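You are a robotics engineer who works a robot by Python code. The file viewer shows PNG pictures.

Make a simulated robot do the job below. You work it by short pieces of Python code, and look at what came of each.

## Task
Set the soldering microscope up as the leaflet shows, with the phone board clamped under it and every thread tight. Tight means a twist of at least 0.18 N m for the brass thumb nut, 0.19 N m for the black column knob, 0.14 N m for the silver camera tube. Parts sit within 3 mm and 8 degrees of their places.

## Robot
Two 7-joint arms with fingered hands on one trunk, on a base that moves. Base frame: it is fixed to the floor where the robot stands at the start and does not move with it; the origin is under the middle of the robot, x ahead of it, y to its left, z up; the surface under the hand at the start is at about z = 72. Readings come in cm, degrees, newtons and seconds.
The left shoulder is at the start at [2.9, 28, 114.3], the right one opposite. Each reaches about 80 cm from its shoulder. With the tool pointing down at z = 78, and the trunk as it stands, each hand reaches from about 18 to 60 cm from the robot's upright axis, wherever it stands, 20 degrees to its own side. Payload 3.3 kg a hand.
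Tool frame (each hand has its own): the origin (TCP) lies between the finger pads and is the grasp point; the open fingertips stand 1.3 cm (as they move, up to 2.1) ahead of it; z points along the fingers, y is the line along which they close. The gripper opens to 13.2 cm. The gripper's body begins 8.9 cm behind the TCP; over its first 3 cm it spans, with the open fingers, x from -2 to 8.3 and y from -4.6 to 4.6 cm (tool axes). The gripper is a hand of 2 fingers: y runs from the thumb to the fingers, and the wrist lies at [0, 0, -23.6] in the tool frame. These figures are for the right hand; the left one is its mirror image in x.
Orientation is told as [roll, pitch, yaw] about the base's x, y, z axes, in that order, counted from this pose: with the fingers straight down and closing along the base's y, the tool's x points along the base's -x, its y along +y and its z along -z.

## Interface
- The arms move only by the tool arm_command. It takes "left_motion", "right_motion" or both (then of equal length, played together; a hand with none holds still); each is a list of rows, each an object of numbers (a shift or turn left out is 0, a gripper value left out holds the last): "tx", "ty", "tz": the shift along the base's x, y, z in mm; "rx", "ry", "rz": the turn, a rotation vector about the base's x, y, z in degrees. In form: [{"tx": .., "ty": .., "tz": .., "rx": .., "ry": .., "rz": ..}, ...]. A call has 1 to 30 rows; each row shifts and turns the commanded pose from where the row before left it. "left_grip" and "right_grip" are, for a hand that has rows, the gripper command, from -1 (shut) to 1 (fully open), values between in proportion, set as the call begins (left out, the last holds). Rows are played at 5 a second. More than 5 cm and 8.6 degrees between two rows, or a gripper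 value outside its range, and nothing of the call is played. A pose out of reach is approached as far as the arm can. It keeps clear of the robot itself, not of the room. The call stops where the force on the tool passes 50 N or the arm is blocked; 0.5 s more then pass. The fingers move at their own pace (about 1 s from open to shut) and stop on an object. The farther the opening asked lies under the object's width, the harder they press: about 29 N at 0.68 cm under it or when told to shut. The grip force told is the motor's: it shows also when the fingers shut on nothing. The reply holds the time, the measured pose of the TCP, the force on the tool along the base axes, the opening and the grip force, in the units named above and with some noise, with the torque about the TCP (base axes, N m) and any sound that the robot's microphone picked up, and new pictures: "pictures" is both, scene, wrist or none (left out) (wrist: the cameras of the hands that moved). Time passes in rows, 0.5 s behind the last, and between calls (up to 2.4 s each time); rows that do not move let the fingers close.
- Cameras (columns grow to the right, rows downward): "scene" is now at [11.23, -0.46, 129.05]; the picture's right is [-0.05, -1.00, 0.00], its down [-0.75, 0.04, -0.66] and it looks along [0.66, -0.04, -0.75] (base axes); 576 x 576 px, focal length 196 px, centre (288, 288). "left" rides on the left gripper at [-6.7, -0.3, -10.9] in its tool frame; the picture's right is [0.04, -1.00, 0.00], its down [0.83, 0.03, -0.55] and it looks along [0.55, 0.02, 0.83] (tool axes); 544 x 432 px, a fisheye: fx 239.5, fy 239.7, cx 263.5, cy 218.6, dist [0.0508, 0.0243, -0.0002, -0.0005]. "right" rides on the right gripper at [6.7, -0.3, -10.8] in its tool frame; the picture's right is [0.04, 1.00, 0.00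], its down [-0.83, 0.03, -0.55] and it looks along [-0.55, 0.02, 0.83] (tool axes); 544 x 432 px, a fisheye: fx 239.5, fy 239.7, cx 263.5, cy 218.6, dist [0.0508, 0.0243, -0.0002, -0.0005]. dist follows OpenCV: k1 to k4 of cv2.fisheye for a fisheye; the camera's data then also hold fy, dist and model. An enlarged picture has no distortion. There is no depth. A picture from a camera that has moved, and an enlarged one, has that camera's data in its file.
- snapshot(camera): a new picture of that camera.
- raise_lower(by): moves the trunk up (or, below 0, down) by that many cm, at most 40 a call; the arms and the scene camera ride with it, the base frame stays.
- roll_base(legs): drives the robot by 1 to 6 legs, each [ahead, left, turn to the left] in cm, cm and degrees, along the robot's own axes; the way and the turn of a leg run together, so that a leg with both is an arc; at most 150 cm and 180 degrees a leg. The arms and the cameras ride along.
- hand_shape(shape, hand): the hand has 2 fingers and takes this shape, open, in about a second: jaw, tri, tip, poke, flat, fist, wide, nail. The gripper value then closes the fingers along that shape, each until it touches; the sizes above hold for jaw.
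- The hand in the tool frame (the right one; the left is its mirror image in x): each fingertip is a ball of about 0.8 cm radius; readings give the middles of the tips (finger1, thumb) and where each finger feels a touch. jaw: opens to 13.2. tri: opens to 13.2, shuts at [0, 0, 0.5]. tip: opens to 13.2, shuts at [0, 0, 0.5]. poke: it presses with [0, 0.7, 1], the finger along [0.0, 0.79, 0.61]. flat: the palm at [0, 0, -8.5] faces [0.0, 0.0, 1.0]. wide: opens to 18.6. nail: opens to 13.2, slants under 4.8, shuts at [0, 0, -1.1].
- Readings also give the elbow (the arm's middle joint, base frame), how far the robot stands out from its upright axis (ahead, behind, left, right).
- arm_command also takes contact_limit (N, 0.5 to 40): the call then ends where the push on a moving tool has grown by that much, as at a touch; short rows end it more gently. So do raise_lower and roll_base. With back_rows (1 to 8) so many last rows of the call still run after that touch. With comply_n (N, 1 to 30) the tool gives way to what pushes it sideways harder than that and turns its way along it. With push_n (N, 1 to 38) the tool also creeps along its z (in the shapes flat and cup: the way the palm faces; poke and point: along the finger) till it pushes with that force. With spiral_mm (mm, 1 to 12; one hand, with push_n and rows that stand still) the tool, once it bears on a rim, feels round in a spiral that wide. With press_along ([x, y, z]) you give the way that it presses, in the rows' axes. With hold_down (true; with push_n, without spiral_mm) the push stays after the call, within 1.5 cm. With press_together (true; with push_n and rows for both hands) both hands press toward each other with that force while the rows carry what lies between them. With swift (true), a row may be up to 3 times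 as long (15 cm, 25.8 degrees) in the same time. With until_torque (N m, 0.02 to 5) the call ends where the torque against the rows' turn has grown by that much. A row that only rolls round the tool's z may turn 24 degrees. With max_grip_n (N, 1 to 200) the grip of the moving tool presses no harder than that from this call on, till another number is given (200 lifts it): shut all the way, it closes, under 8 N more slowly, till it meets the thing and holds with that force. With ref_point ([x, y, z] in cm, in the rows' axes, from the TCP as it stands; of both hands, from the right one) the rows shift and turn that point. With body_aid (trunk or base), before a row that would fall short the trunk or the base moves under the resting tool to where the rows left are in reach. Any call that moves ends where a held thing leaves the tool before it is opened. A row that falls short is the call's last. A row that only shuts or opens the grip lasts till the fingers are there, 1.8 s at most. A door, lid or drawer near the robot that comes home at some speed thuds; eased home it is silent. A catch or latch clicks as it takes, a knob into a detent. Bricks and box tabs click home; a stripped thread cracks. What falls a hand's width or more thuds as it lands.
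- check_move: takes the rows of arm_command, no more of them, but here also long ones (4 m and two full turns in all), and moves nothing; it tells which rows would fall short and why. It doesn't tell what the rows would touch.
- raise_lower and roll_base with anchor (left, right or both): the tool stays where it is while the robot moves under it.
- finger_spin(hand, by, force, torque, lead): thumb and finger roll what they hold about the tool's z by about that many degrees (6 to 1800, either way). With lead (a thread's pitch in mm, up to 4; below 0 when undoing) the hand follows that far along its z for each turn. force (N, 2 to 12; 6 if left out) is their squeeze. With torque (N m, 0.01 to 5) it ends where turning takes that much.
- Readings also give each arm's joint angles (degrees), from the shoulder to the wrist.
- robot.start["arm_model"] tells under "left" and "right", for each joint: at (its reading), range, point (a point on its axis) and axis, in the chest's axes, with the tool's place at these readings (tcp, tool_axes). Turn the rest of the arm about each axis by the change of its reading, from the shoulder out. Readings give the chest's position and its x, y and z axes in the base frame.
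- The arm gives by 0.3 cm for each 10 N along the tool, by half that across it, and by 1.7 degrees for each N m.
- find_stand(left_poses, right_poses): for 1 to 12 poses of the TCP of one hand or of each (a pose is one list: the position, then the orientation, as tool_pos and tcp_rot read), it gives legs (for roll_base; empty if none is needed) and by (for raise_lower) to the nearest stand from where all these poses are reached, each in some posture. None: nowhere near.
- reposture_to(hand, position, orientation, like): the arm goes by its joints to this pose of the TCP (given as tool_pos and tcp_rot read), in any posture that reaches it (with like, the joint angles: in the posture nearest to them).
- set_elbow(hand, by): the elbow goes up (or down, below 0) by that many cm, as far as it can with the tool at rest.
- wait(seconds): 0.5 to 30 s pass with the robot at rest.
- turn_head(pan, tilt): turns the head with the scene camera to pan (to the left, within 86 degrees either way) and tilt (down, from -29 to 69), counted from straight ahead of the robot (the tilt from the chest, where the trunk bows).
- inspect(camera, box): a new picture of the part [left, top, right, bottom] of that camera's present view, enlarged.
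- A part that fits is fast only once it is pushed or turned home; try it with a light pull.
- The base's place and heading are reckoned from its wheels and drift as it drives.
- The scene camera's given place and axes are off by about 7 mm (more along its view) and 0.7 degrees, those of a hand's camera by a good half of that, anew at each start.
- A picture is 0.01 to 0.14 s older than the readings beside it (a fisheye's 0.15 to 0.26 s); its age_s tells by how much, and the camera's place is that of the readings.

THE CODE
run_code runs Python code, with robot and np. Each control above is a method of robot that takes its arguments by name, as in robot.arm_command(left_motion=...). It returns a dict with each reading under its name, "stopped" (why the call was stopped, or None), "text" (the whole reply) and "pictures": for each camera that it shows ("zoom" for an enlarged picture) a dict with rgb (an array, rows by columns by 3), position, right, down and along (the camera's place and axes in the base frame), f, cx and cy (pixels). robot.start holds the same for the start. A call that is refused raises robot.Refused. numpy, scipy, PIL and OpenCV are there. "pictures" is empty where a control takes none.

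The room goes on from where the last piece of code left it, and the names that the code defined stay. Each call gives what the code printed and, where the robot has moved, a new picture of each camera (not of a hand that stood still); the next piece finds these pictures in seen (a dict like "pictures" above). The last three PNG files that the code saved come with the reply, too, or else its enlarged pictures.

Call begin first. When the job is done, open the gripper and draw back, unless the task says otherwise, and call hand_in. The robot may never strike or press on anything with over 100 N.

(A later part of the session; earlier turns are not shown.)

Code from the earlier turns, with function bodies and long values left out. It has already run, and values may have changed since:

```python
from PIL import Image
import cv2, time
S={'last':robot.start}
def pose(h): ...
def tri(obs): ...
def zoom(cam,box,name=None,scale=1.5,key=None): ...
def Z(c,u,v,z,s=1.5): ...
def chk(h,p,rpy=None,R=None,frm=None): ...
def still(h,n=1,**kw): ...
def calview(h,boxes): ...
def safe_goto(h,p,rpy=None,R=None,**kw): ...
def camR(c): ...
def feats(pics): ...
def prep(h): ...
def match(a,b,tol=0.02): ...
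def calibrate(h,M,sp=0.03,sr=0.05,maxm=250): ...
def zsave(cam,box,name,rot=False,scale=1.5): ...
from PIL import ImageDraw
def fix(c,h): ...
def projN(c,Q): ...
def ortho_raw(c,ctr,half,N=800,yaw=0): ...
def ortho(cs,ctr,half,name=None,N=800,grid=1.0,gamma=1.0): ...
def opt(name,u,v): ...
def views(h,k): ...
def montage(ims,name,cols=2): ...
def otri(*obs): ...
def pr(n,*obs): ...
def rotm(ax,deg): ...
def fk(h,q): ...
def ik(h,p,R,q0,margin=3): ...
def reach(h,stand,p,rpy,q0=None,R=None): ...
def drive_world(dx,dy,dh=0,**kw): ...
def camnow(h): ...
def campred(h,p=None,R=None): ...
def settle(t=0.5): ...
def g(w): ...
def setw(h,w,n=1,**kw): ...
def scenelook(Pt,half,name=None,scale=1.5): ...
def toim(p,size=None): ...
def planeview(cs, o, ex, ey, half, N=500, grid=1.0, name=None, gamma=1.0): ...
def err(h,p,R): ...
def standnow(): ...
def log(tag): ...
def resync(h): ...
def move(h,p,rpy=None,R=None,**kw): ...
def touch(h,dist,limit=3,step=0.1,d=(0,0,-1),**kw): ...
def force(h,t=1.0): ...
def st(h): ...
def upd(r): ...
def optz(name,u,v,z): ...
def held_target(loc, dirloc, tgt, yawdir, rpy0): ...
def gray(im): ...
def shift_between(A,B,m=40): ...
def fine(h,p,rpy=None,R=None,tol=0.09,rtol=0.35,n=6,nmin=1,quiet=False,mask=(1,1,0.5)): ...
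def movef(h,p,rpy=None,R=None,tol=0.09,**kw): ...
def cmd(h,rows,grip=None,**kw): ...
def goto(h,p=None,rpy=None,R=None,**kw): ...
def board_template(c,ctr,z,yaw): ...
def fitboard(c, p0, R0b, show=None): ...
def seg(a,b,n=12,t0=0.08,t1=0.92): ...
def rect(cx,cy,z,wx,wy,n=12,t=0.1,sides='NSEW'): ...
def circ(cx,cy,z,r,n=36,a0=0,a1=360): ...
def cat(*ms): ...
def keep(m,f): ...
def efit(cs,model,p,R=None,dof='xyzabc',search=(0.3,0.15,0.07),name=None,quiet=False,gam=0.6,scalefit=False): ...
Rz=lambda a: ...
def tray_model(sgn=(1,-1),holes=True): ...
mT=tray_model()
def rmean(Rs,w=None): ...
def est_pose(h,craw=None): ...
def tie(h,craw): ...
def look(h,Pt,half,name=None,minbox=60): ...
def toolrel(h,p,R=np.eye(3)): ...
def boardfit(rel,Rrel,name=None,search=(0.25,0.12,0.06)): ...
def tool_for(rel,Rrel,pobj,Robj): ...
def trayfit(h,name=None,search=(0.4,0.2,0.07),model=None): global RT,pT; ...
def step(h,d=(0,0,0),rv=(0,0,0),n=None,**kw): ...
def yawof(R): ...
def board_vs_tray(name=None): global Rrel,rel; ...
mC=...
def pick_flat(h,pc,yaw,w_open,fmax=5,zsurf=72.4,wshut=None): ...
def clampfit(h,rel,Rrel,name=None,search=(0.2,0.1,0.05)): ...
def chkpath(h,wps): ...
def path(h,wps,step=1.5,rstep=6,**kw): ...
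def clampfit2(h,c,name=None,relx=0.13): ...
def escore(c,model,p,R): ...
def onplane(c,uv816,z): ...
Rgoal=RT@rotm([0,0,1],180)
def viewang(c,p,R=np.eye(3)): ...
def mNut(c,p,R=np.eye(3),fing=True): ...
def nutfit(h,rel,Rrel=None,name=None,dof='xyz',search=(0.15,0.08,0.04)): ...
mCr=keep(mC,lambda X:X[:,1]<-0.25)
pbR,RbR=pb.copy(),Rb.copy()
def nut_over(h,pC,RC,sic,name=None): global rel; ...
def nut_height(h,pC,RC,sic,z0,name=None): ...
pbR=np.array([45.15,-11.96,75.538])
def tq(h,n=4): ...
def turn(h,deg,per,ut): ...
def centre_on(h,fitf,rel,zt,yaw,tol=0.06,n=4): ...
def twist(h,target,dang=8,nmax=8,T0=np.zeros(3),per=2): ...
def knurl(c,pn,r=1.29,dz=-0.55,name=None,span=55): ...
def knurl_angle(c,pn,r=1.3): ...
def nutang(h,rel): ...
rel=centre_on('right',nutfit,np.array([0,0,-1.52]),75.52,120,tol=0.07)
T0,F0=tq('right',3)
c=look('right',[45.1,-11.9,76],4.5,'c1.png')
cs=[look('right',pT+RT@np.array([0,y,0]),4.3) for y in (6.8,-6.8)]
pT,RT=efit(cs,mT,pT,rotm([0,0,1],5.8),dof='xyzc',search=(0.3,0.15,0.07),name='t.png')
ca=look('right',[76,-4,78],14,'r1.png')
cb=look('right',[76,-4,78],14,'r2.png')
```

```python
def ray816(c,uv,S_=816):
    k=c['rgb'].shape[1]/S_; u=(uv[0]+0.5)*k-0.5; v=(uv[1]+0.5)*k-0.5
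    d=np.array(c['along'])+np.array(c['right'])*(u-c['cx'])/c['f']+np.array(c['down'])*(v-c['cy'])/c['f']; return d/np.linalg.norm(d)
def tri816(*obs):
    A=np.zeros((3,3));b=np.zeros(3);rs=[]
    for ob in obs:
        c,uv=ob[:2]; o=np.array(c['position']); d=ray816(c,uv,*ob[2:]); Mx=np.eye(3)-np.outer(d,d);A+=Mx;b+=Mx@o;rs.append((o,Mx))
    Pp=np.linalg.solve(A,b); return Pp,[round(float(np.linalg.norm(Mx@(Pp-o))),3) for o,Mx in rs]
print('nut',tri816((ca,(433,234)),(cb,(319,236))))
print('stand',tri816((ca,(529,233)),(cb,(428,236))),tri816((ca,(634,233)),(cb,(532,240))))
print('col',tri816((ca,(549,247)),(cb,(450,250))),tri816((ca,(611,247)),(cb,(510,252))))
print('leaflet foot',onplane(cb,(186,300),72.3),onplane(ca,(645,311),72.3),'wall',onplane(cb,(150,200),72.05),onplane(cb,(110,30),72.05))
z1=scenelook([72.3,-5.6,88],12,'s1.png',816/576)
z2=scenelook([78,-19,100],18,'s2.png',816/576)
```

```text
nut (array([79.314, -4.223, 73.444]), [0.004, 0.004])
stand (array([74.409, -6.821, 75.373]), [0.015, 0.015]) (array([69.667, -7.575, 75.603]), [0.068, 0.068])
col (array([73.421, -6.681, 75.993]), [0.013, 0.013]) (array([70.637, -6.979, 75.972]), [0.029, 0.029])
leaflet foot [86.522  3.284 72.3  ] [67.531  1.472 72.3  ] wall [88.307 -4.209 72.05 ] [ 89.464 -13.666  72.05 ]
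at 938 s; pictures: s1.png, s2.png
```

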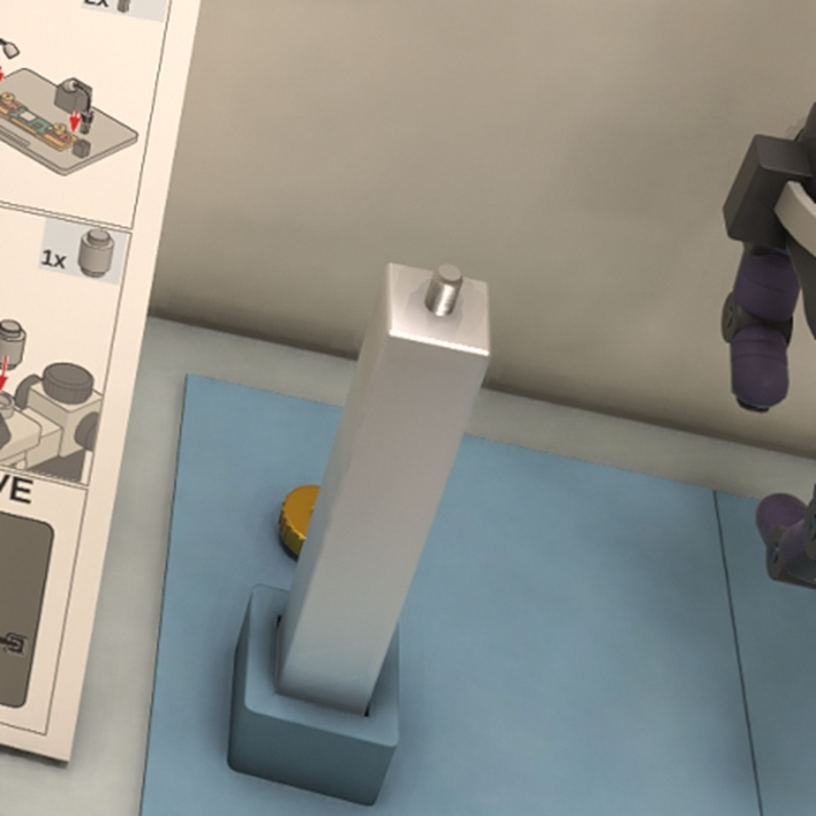

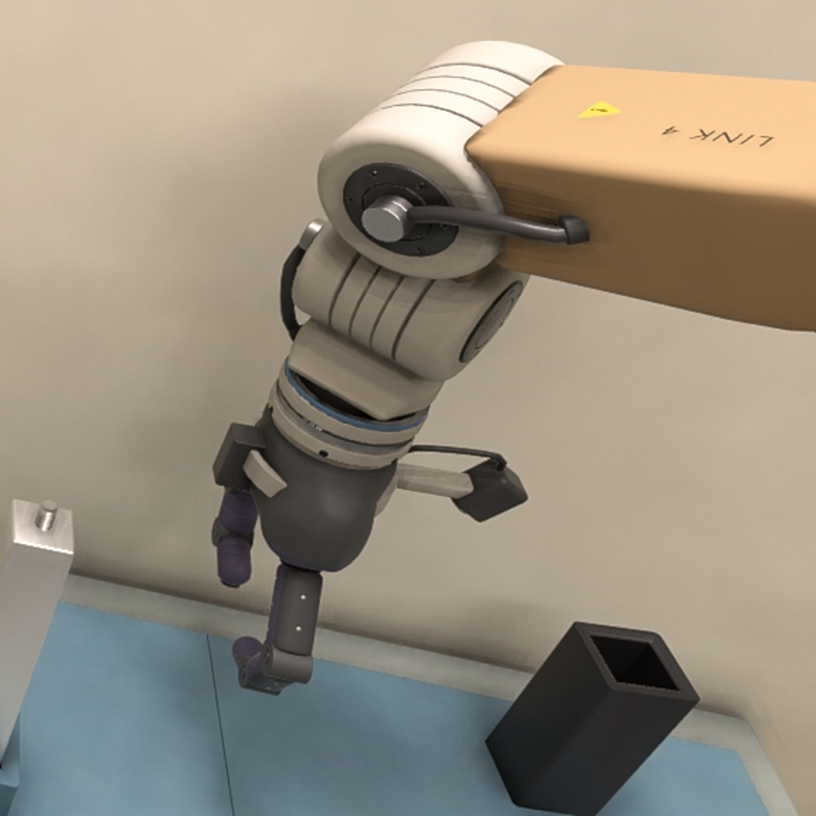

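```python
def onvert(c,uv,xy,S_=816):
    o=np.array(c['position']); d=ray816(c,uv,S_); t=((np.array(xy)-o[:2])@d[:2])/(d[:2]@d[:2]); return o+t*d
b1=onplane(z1,(277,695),75.95); b2=onplane(z1,(367,716),75.95); print(b1,b2)
print(onvert(z1,(390,333),b1[:2]),onvert(z1,(490,355),b2[:2]))
cc=(b1+b2)/2+np.array([1.4,0.14,0]); print('stud top',onvert(z1,(448,272),cc[:2]))
```

```text
[70.069 -4.086 75.95 ] [70.427 -6.867 75.95 ]
[70.063 -4.149 93.47 ] [70.444 -6.763 93.328]
stud top [71.657 -5.264 94.739]
at 938 s; pictures: none, as the robot has not moved
```

```python
def worldfk(h,q=None):
    r=S['last']; C=np.array(r['chest axes']).T; cp=np.array(r['chest position'])
    p,R,pts,axs=fk(h,r[h+'_joint angles'] if q is None else q)
    return cp+C@p,C@R,cp+pts@C.T,axs@C.T
p,R,pts,axs=worldfk('right'); print(p,pose('right')[0]); print(pts,axs)
def cylpts(c,ax,r,a,b,n=24):
    ax=ax/np.linalg.norm(ax); u=np.cross(ax,[0.3,0.1,1]); u/=np.linalg.norm(u); v=np.cross(ax,u); t=np.linspace(0,2*np.pi,n,endpoint=False)
    ring=r*(np.outer(np.cos(t),u)+np.outer(np.sin(t),v)); return np.r_[c+a*ax+ring,c+b*ax+ring]
def overlay(c,sets,name,N=816):
    im=Image.fromarray(np.asarray(c['rgb'])).resize((N,N),Image.LANCZOS); d=ImageDraw.Draw(im); k=N/c['rgb'].shape[1]
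    cols=[(255,0,255),(0,255,0),(0,255,255),(255,255,0),(255,0,0),(0,0,255)]
    for i,X in enumerate(sets):
        for u,v in (projN(c,np.atleast_2d(X))+0.5)*k-0.5: d.ellipse([u-2,v-2,u+2,v+2],fill=cols[i%6])
    if name: im.save(name)
    return im
z2c=dict(z2); z2c['position']=np.array(z2['position'])+np.array([0.3,-0.15,0])
pt,Rt=pose('right')
overlay(z2c,[cylpts(pts[5],axs[5],3.5,-5,5),cylpts(pts[4],axs[4],3.6,-4.5,4.5),cylpts(pt,Rt[:,2],4.0,-14,-18),np.array([pt+Rt@np.array(v) for v in [(6.7,-0.3,-10.8),(9.5,0,-12),(0,0,0),(-4.5,0,-12)]])],'s2.png')
```

```text
[ 79.67  -17.005  82.305] [ 79.87 -17.05  82.03]
[[ 31.26  -21.074 120.753]
 [ 34.985 -26.534 120.754]
 [ 43.614 -27.886 121.061]
 [ 64.169 -28.616 120.404]
 [ 77.954 -16.278 112.801]
 [ 79.488 -17.18  105.942]
 [ 79.531 -17.135 100.446]] [[ 0.564 -0.826  0.   ]
 [ 0.04   0.027 -0.999]
 [ 0.987 -0.155  0.035]
 [ 0.045  0.487  0.872]
 [ 0.813 -0.525  0.251]
 [ 0.54   0.842  0.01 ]
 [ 0.007  0.008 -1.   ]]
at 938 s; pictures: s2.png
```

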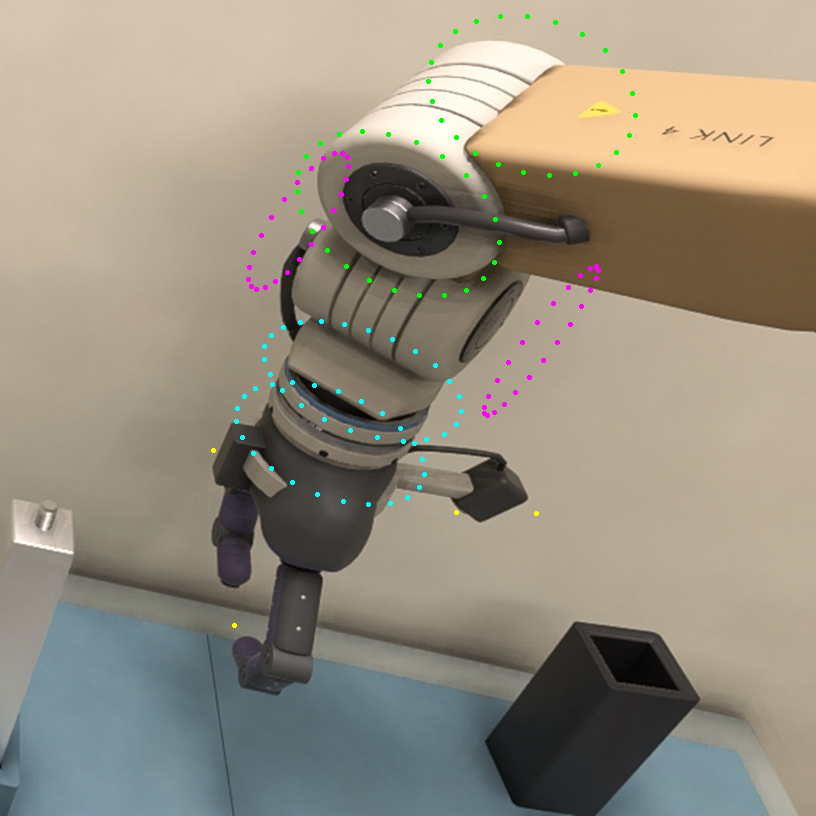

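```python
move('right',[79.3,-16,83.5],[0,0,146],step=2,contact_limit=4)
r=upd(robot.raise_lower(by=-4.5)); resync('left'); resync('right'); print(r['chest position'],r['right_tool_pos'],r['right_joint angles'])
print(chkpath('right',[([79.4,-12,78],[0,0,146]),([79.4,-4.2,77.5],[0,0,146]),([79.4,-4.2,72.2],[0,0,146])]))
```

```text
[18.16, -4.13, 115.81] [79.33, -15.68, 79.21] [92.6, 44.8, -108.6, 64.7, -73.0, 8.0, -90.5]
(3, 'every row is in reach\nright fingertips at the last pose, as now bent (base frame): [[77.9, -6.5, 73.2], [80.9, -1.9, 73.2]]')
at 941 s; pictures: scene, right, left
```

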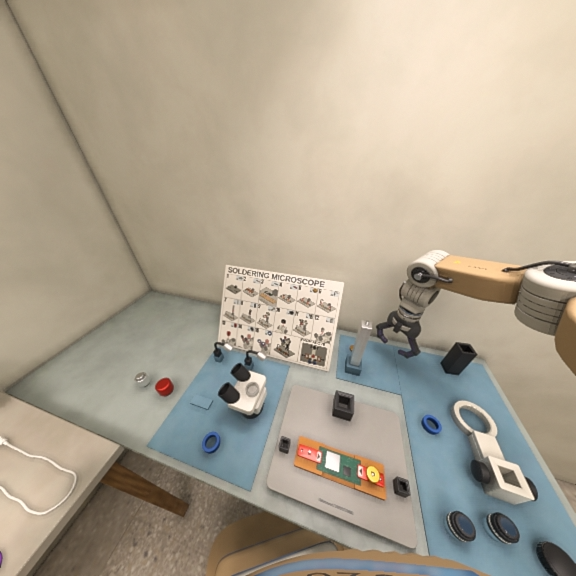

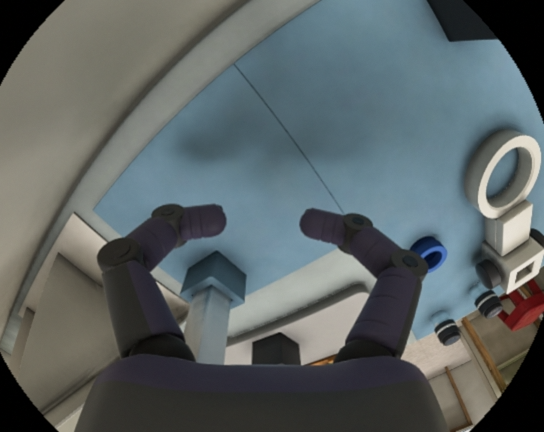

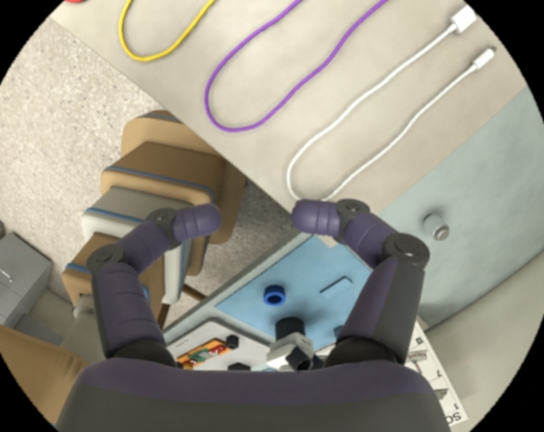

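```python
move('right',[79.6,-9,78],[0,0,146],step=0.6,contact_limit=2.5); settle(); st('right')
scenelook([76,-6,88],14,'s1.png',816/576)
move('right',[79.6,-4.3,77.5],[0,0,146],step=0.5,contact_limit=2.5); settle(); st('right')
scenelook([76,-5,88],14,'s2.png',816/576)
c=look('right',[79.4,-4.2,73.9],2.5)
pN,_=efit([c],mNut(c,np.array([79.4,-4.2,73.9]),fing=False),[79.4,-4.3,73.9],dof='xy',search=(0.5,0.25,0.1,0.04),name='c1.png')
p,R,pts,axs=worldfk('right'); print(pts[3:],axs[3:],S['last']['right_joint angles'])
```

```text
right pos [79.74, -9.02, 77.86] rot [0.0, -0.2, 146.1] F [-0.5, -0.7, -0.2] T [0.0, 0.01, 0.04] w 3.9 gf 0.0 stop: None
   tips [[0.0, 2.73, -1.14], [0.03, -2.82, -1.09]] touch None sound None
right pos [79.59, -4.23, 77.59] rot [0.0, -0.2, 146.1] F [0.1, -0.5, 0.4] T [0.0, 0.0, 0.0] w 3.9 gf 0.1 stop: None
   tips [[0.0, 2.73, -1.14], [0.03, -2.82, -1.09]] touch None sound None
fit [79.344 -4.597 73.9  ] rpy [0. 0. 0.] sc 1.000 inl 62/64 med 0.004
[[ 61.963 -14.899 112.813]
 [ 77.167  -2.797 108.073]
 [ 79.306  -4.38  101.506]
 [ 79.301  -4.361  96.01 ]] [[-0.097  0.466  0.879]
 [ 0.744 -0.553  0.375]
 [ 0.597  0.802  0.001]
 [-0.001  0.003 -1.   ]] [88.5, 16.2, -117.2, 30.8, -71.5, 22.2, -92.7]
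at 948 s; pictures: scene, right, s1.png, s2.png, c1.png
```

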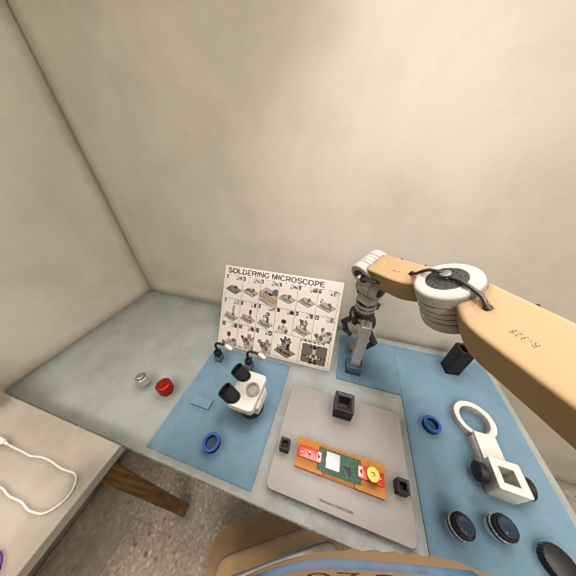

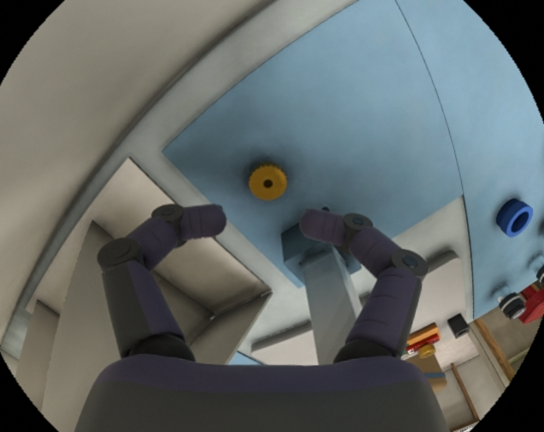

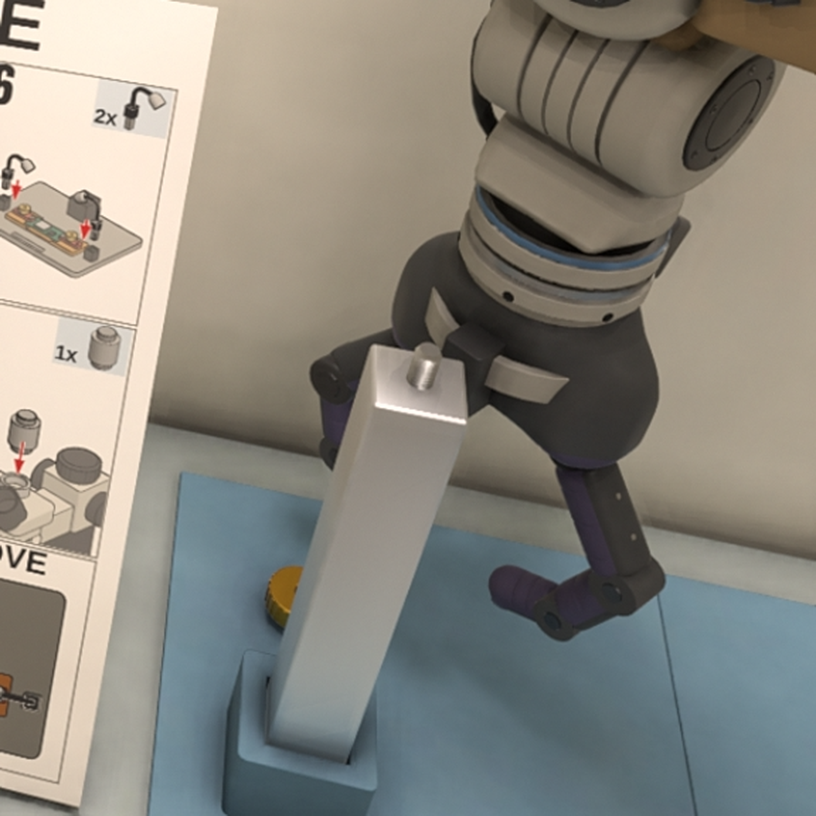

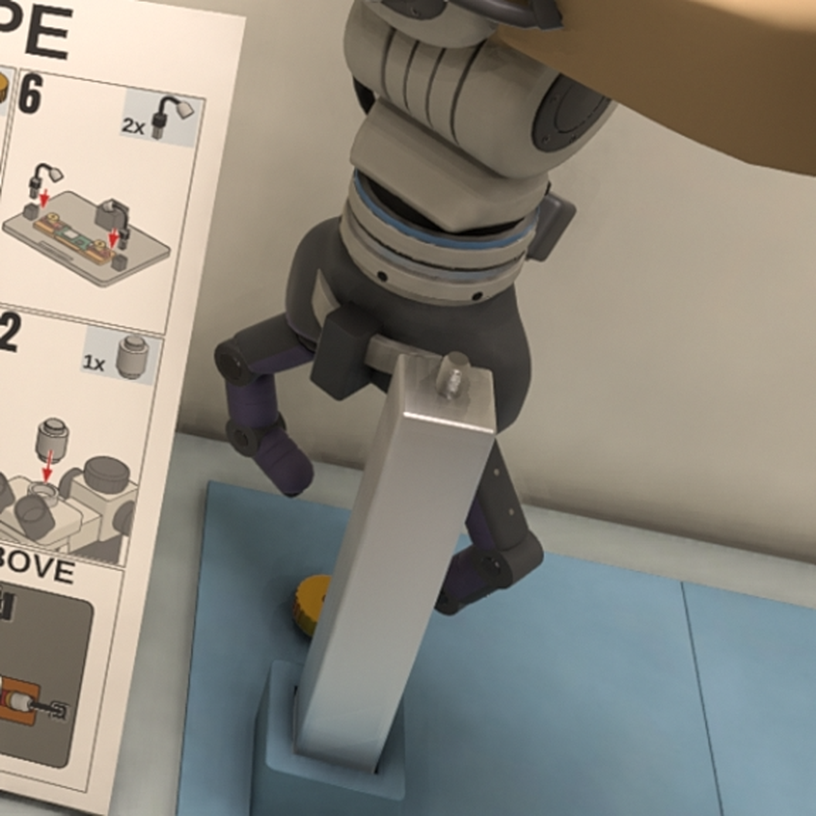

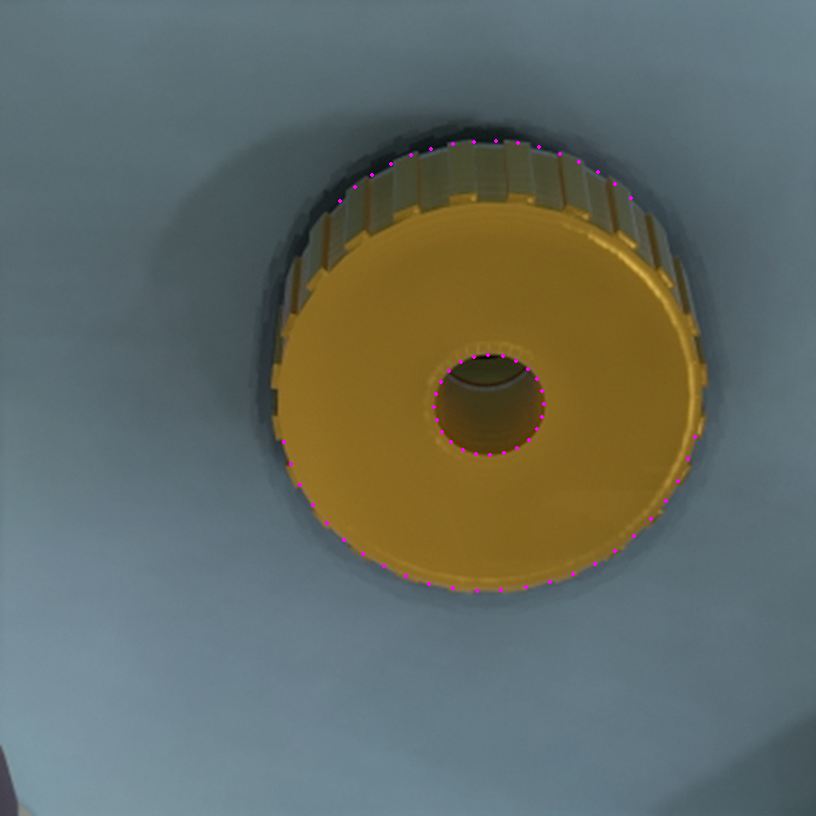

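```python
move('right',[pN[0],pN[1],74.6],[0,0,147],step=0.4,contact_limit=2.5)
move('right',[pN[0],pN[1],72.35],[0,0,147],step=0.25,contact_limit=2.5); settle(); st('right')
rel=centre_on('right',nutfit,np.array([0,0,-1.58]),72.3,147,tol=0.08,n=3)
scenelook([76,-5,88],14,'s2.png',816/576); st('right')
```

```text
right pos [79.28, -4.72, 72.25] rot [0.2, 0.2, 147.2] F [-0.1, -0.2, 0.6] T [0.01, 0.03, -0.01] w 3.9 gf 0.0 stop: None
   tips [[0.0, 2.73, -1.14], [0.03, -2.82, -1.09]] touch None sound None
fit [79.285 -4.606 73.919] rpy [  0.1    0.09 147.13] sc 1.000 inl 64/64 med 0.002
   rel [-0.066  0.075 -1.58 ] axis [-0.     0.002  1.   ]
fit [79.277 -4.639 73.889] rpy [  0.09   0.04 147.08] sc 1.000 inl 64/64 med 0.002
   rel [ 0.053  0.088 -1.619] axis [0.    0.002 1.   ]
fit [79.356 -4.642 73.906] rpy [  0.09   0.07 147.1 ] sc 1.000 inl 59/64 med 0.004
   rel [ 0.052 -0.133 -1.589] axis [-0.     0.002  1.   ]
right pos [79.23, -4.69, 72.29] rot [0.1, 0.2, 147.1] F [-0.1, -0.2, 0.2] T [-0.02, 0.0, 0.04] w 3.9 gf 0.0 stop: None
   tips [[0.0, 2.73, -1.14], [0.03, -2.82, -1.09]] touch None sound None
at 957 s; pictures: scene, right, s2.png
```

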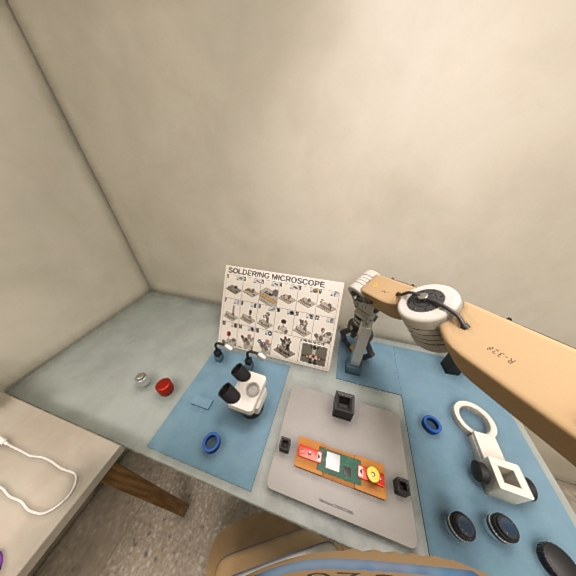

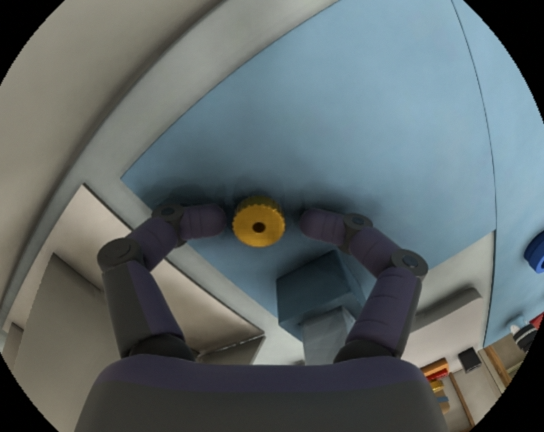

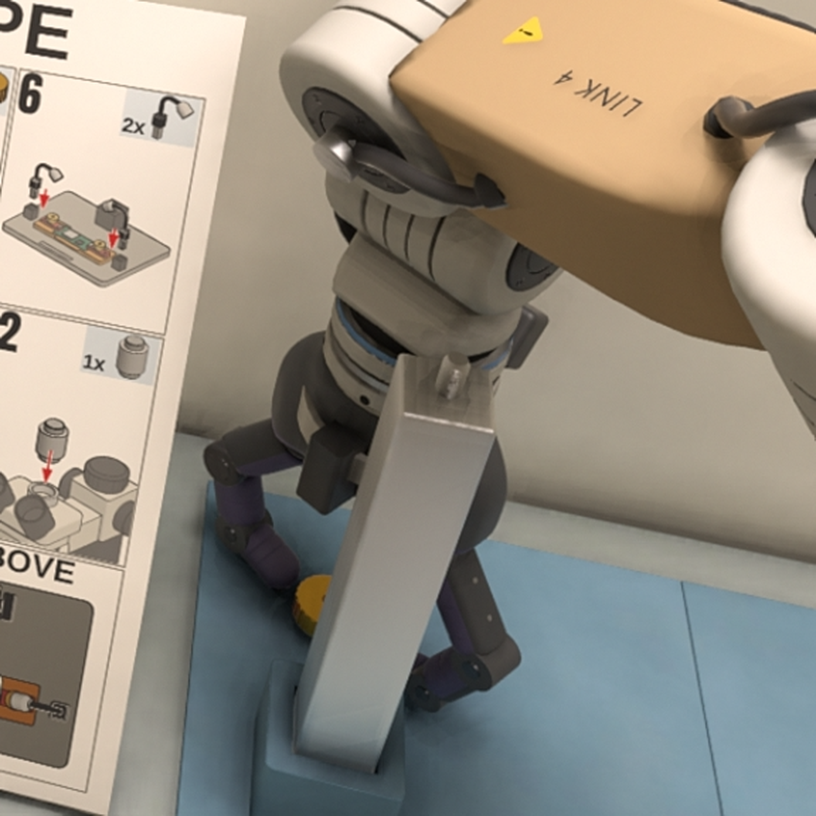

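```python
cmd('right',[dict(tx=0)]*4,grip=-1,max_grip_n=8); st('right')
move('right',[79.5,-4.6,77.5],[0,0,147],step=0.5,contact_limit=3); settle()
rel,Rrel,pn,Rn=nutfit('right',np.array([0.03,-0.05,-1.6]),dof='xyzab')
move('right',[79.6,-16,78.5],[0,0,147],step=0.8,contact_limit=3)
path('right',[([66,-18,80],[0,0,165]),([56,-13,81],[0,0,205]),([47,-2,81],[0,0,255]),([43.95,0.9,80.0],[0,0,275.8])],step=1.8,rstep=6); settle(); st('right'); print(S['last']['right_joint angles'])
rel,Rrel,pn,Rn=nutfit('right',rel,dof='xyzab',name='c0.png')
c=look('right',[44,1.6,75.5],4)
pbL,RbL=efit([c],mCr,[44,1.6,75.538],Rgoal,dof='xyc',search=(0.3,0.15,0.08,0.04),name='c1.png')
```

```text
right pos [79.2, -4.67, 72.26] rot [0.2, 0.2, 147.2] F [-0.1, -0.7, -0.4] T [0.0, 0.0, -0.02] w 2.07 gf 8.2 stop: None
   tips [[-0.03, 1.71, -1.08], [0.03, -2.02, -1.28]] touch [[-0.14, 1.14, -1.07], [0.19, -1.41, -1.17]] sound None
fit [79.381 -4.485 79.068] rpy [  0.8   -0.55 147.1 ] sc 1.000 inl 57/64 med 0.004
   rel [-0.09  -0.061 -1.557] axis [0.016 0.007 1.   ]
right pos [43.77, 0.77, 80.09] rot [0.1, 0.4, -84.2] F [-0.1, 0.0, -0.3] T [-0.02, -0.01, -0.02] w 2.0 gf 7.8 stop: None
   tips [[0.02, 1.6, -1.08], [-0.07, -2.11, -1.21]] touch [[-0.06, 1.15, -1.11], [0.06, -1.39, -1.19]] sound None
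[97.3, 5.4, -109.8, 123.8, -70.7, -6.8, -125.0]
fit [43.75   0.804 81.737] rpy [  0.37  -0.61 -84.22] sc 1.000 inl 63/64 med 0.003
   rel [-0.017 -0.067 -1.641] axis [-0.008  0.01   1.   ]
fit [43.903  1.556 75.538] rpy [   0.      0.   -174.75] sc 1.000 inl 37/40 med 0.005
at 974 s; pictures: scene, right, c0.png, c1.png
```

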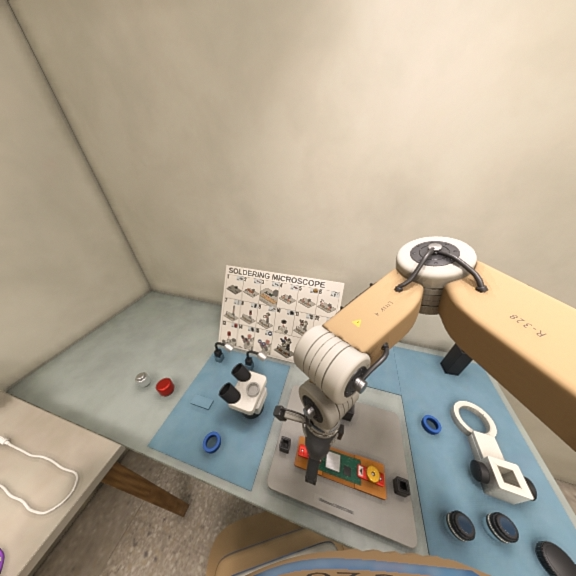

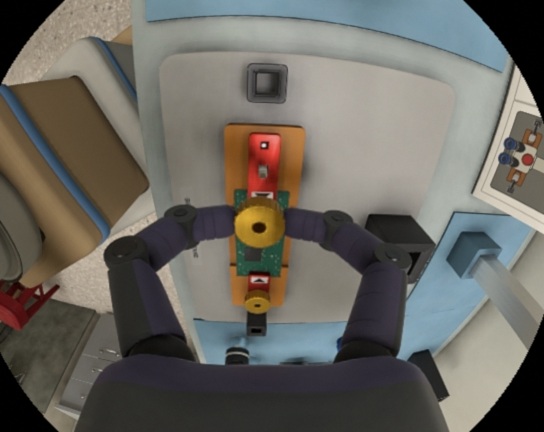

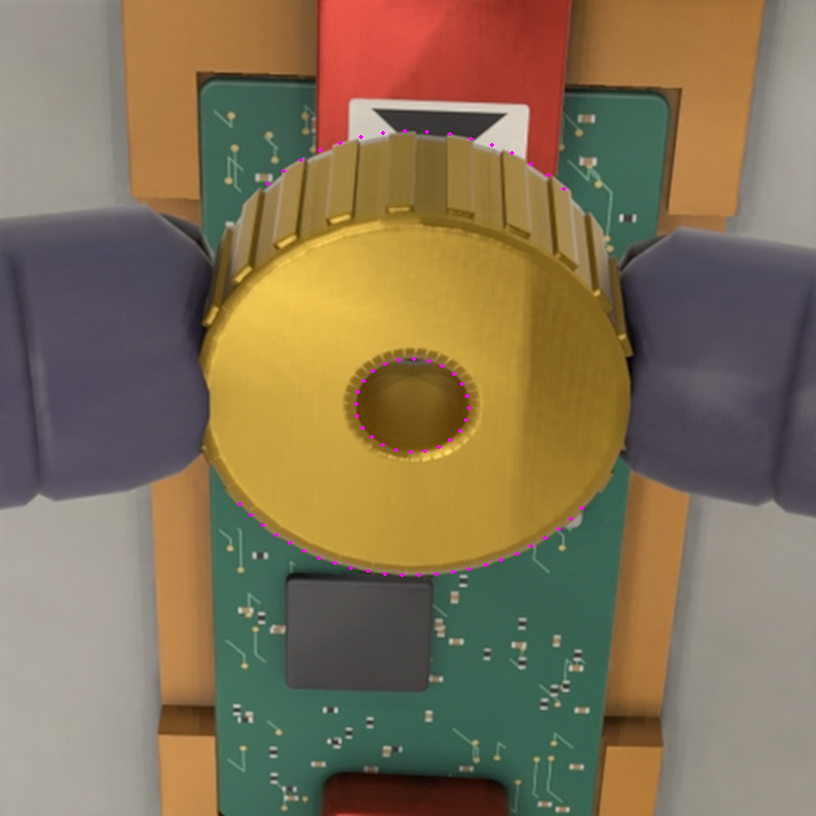

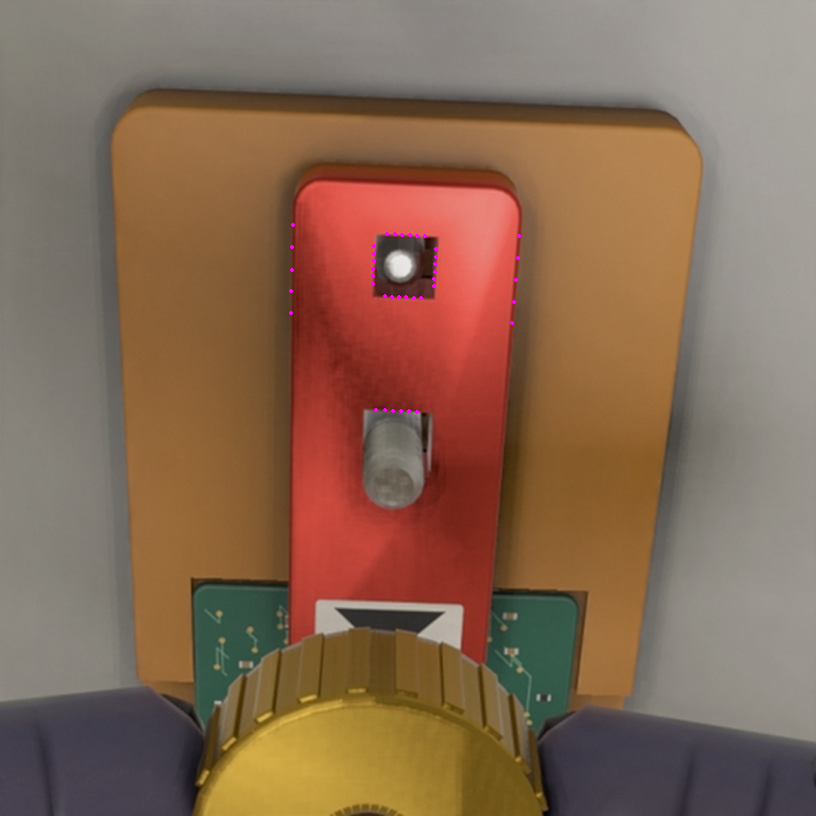

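```python
sL=onplane(c,(393,484),76.6); print(sL, onplane(c,(400,264),75.5))
sicL=RbL.T@(np.array([sL[0],sL[1],pbL[2]])-pbL); print(sicL)
rel=np.array([-0.02,-0.065,-1.64])
pt,_=tool_for(rel,np.diag([-1.,1,-1]),[sL[0],sL[1],78.6],rotm([0,0,1],275.8)@np.eye(3)); print(pt)
goto('right',pt,step=0.4,contact_limit=2.5)
for i in range(4):
    d=nut_over('right',pbL,RbL,sicL,'c1.png')
    if np.linalg.norm(d)<0.06: break
    cmd('right',[dict(tx=float(d[0]*8),ty=float(d[1]*8),tz=-0.5),dict(tx=0),dict(tx=0)],contact_limit=3)
st('right')
```

```text
[43.872  1.553 76.6  ] [43.697  3.336 75.5  ]
[0.031 0.001 0.   ]
[43.934  1.579 76.96 ]
right pos [44.23, 1.71, 76.89] rot [0.1, 0.2, -84.3] F [0.1, 0.3, -0.7] T [0.0, -0.01, -0.01] w 2.0 gf 8.2 stop: None
fit [44.194  1.645 78.558] rpy [  0.07   0.16 -84.26] sc 1.000 inl 58/64 med 0.008
fit [43.899  1.628 75.538] rpy [   0.      0.   -174.75] sc 1.000 inl 33/34 med 0.008
stud [43.868  1.624 75.538] nut [44.194  1.645 78.558] d [-0.326 -0.02 ] rel [-0.026 -0.018 -1.64 ]
fit [43.931  1.593 78.532] rpy [  0.07   0.19 -84.25] sc 1.000 inl 53/64 med 0.008
fit [43.962  1.58  75.538] rpy [   0.      0.   -174.75] sc 1.000 inl 30/34 med 0.005
stud [43.931  1.576 75.538] nut [43.931  1.593 78.532] d [ 0.    -0.017] rel [-0.022 -0.017 -1.64 ]
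right pos [44.05, 1.49, 76.91] rot [0.1, 0.2, -84.3] F [0.0, -0.4, 0.0] T [-0.01, -0.02, 0.05] w 2.0 gf 8.2 stop: None
   tips [[-0.06, 1.69, -1.11], [0.0, -1.99, -1.17]] touch [[-0.07, 1.13, -1.13], [0.05, -1.34, -1.2]] sound None
at 979 s; pictures: scene, right, c1.png
```

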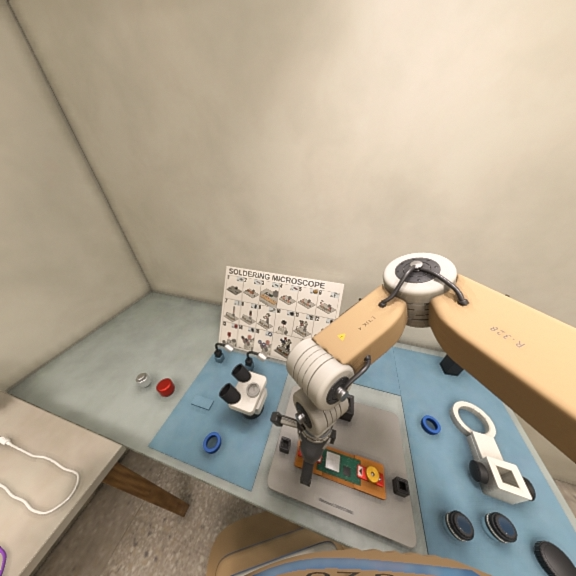

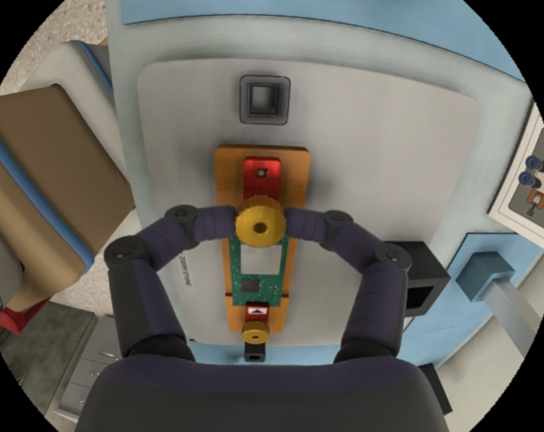

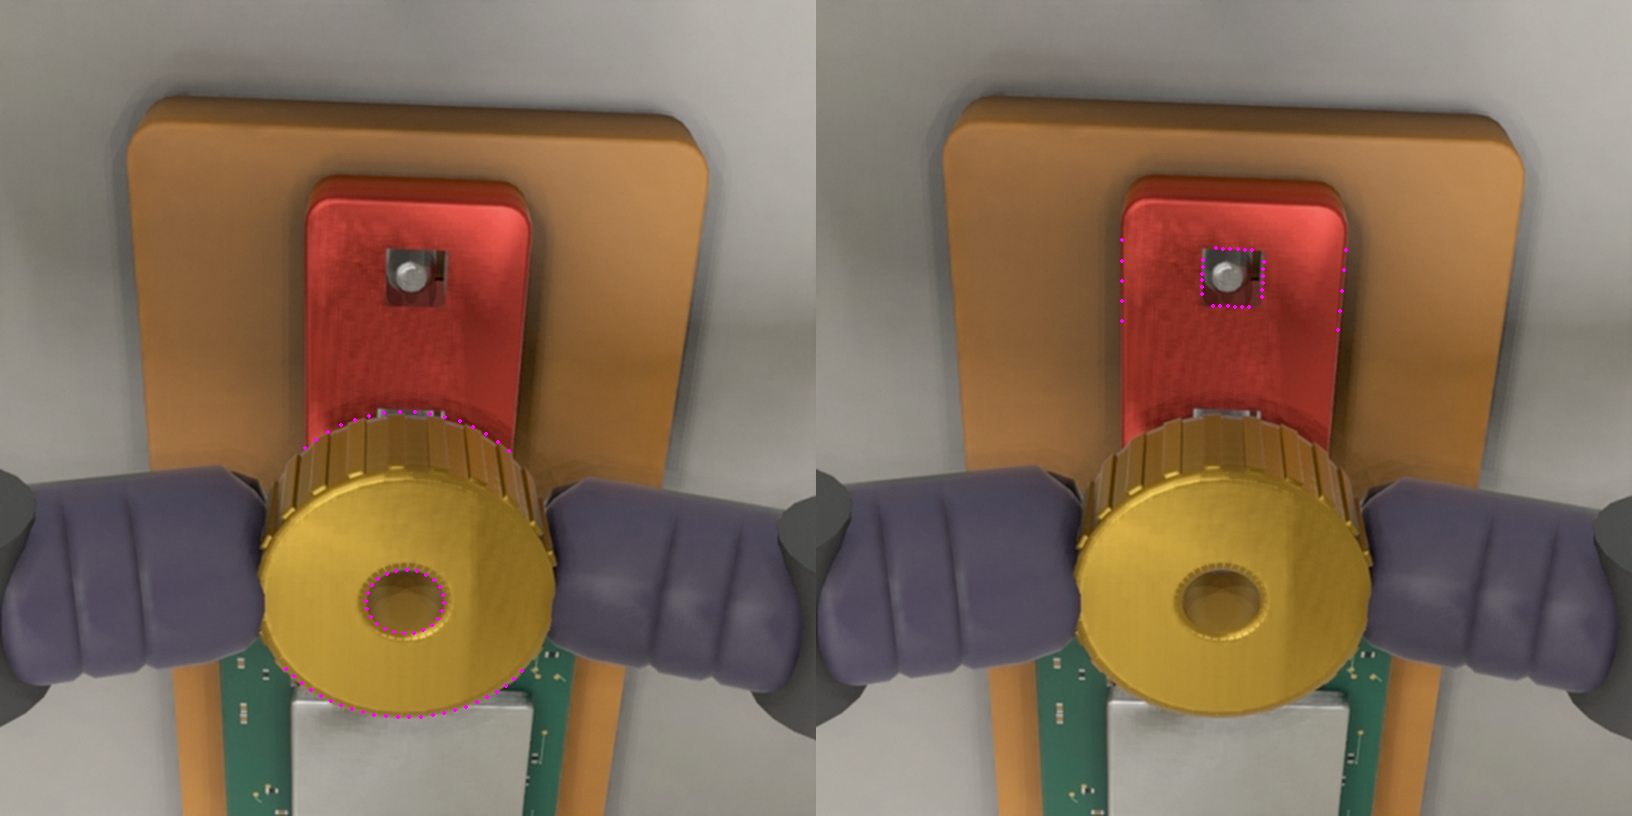

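```python
d=np.zeros(2)
for i in range(8):
    k=8 if np.linalg.norm(d)>0.05 else 0
    dz=-1.0 if np.linalg.norm(d)<0.12 else 0.3
    r=cmd('right',[dict(tx=float(d[0]*k),ty=float(d[1]*k),tz=dz),dict(tz=dz),dict(tx=0)],contact_limit=2.8)
    d=nut_over('right',pbL,RbL,sicL,'c1.png'); print(i,pose('right')[0],S['last']['right_contact_force'],bool(r['stopped']))
    if pose('right')[0][2]<75.9: break
r=still('right',6,push_n=2.5); st('right'); print(tq('right',2))
rel2,Rrel,pn,Rn=nutfit('right',rel,dof='xyzab',name='c0.png')
```

```text
fit [43.896  1.64  78.357] rpy [  0.09   0.17 -84.26] sc 1.000 inl 59/64 med 0.009
fit [43.966  1.634 75.538] rpy [   0.      0.   -174.75] sc 1.000 inl 31/34 med 0.005
stud [43.935  1.631 75.538] nut [43.896  1.64  78.357] d [ 0.039 -0.009] rel [-0.021 -0.026 -1.64 ]
0 [43.98  1.66 76.72] [-0.2, 0.8, 0.3] False
fit [43.919  1.596 78.182] rpy [  0.07   0.18 -84.25] sc 1.000 inl 59/64 med 0.010
fit [43.95   1.581 75.538] rpy [   0.      0.   -174.75] sc 1.000 inl 30/34 med 0.005
stud [43.919  1.577 75.538] nut [43.919  1.596 78.182] d [ 0.    -0.018] rel [-0.027 -0.027 -1.64 ]
1 [43.97  1.54 76.53] [0.0, -0.5, -0.7] False
fit [43.913  1.605 78.048] rpy [  0.08   0.19 -84.25] sc 1.000 inl 60/64 med 0.010
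fit [43.914  1.571 75.538] rpy [   0.      0.   -174.75] sc 1.000 inl 31/34 med 0.004
stud [43.884  1.568 75.538] nut [43.913  1.605 78.048] d [-0.03  -0.038] rel [-0.03  -0.031 -1.64 ]
2 [43.89  1.64 76.49] [0.5, 0.3, 0.1] False
fit [43.963  1.64  77.794] rpy [  0.07   0.17 -84.26] sc 1.000 inl 42/64 med 0.015
fit [43.991  1.54  75.538] rpy [   0.      0.   -174.75] sc 1.000 inl 31/34 med 0.004
stud [43.96   1.537 75.538] nut [43.963  1.64  77.794] d [-0.002 -0.104] rel [-0.024  0.002 -1.64 ]
3 [43.97  1.63 76.17] [0.0, -0.3, -0.5] False
fit [43.941  1.55  77.582] rpy [  0.1    0.17 -84.25] sc 1.000 inl 61/64 med 0.005
fit [43.98   1.622 75.538] rpy [   0.      0.   -174.75] sc 1.000 inl 29/34 med 0.004
stud [43.949  1.618 75.538] nut [43.941  1.55  77.582] d [0.008 0.068] rel [-0.035 -0.037 -1.64 ]
4 [44.01  1.55 75.91] [-1.1, 0.9, -0.2] False
fit [43.91   1.573 77.415] rpy [  0.01   0.17 -84.31] sc 1.000 inl 60/64 med 0.006
fit [43.949  1.607 75.538] rpy [   0.      0.   -174.75] sc 1.000 inl 31/34 med 0.004
stud [43.918  1.603 75.538] nut [43.91   1.573 77.415] d [0.008 0.031] rel [ 0.01  -0.069 -1.64 ]
5 [43.92  1.53 75.79] [1.6, -1.3, -1.6] True
right pos [44.0, 1.44, 75.77] rot [0.0, 0.2, -84.3] F [1.5, -0.1, 2.4] T [0.0, 0.01, -0.02] w 1.92 gf 7.7 stop: None
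   tips [[0.03, 1.62, -1.13], [0.01, -2.04, -1.11]] touch [[-0.03, 1.09, -1.11], [0.0, -1.43, -1.07]] sound None
(array([0.02 , 0.055, 0.02 ]), array([ 1.45, -0.2 ,  1.6 ]))
fit [43.928  1.472 77.414] rpy [ -0.06  -0.07 -84.31] sc 1.000 inl 59/64 med 0.004
   rel [-0.026 -0.066 -1.677] axis [0.001 0.001 1.   ]
at 990 s; pictures: scene, right, c1.png, c0.png
```

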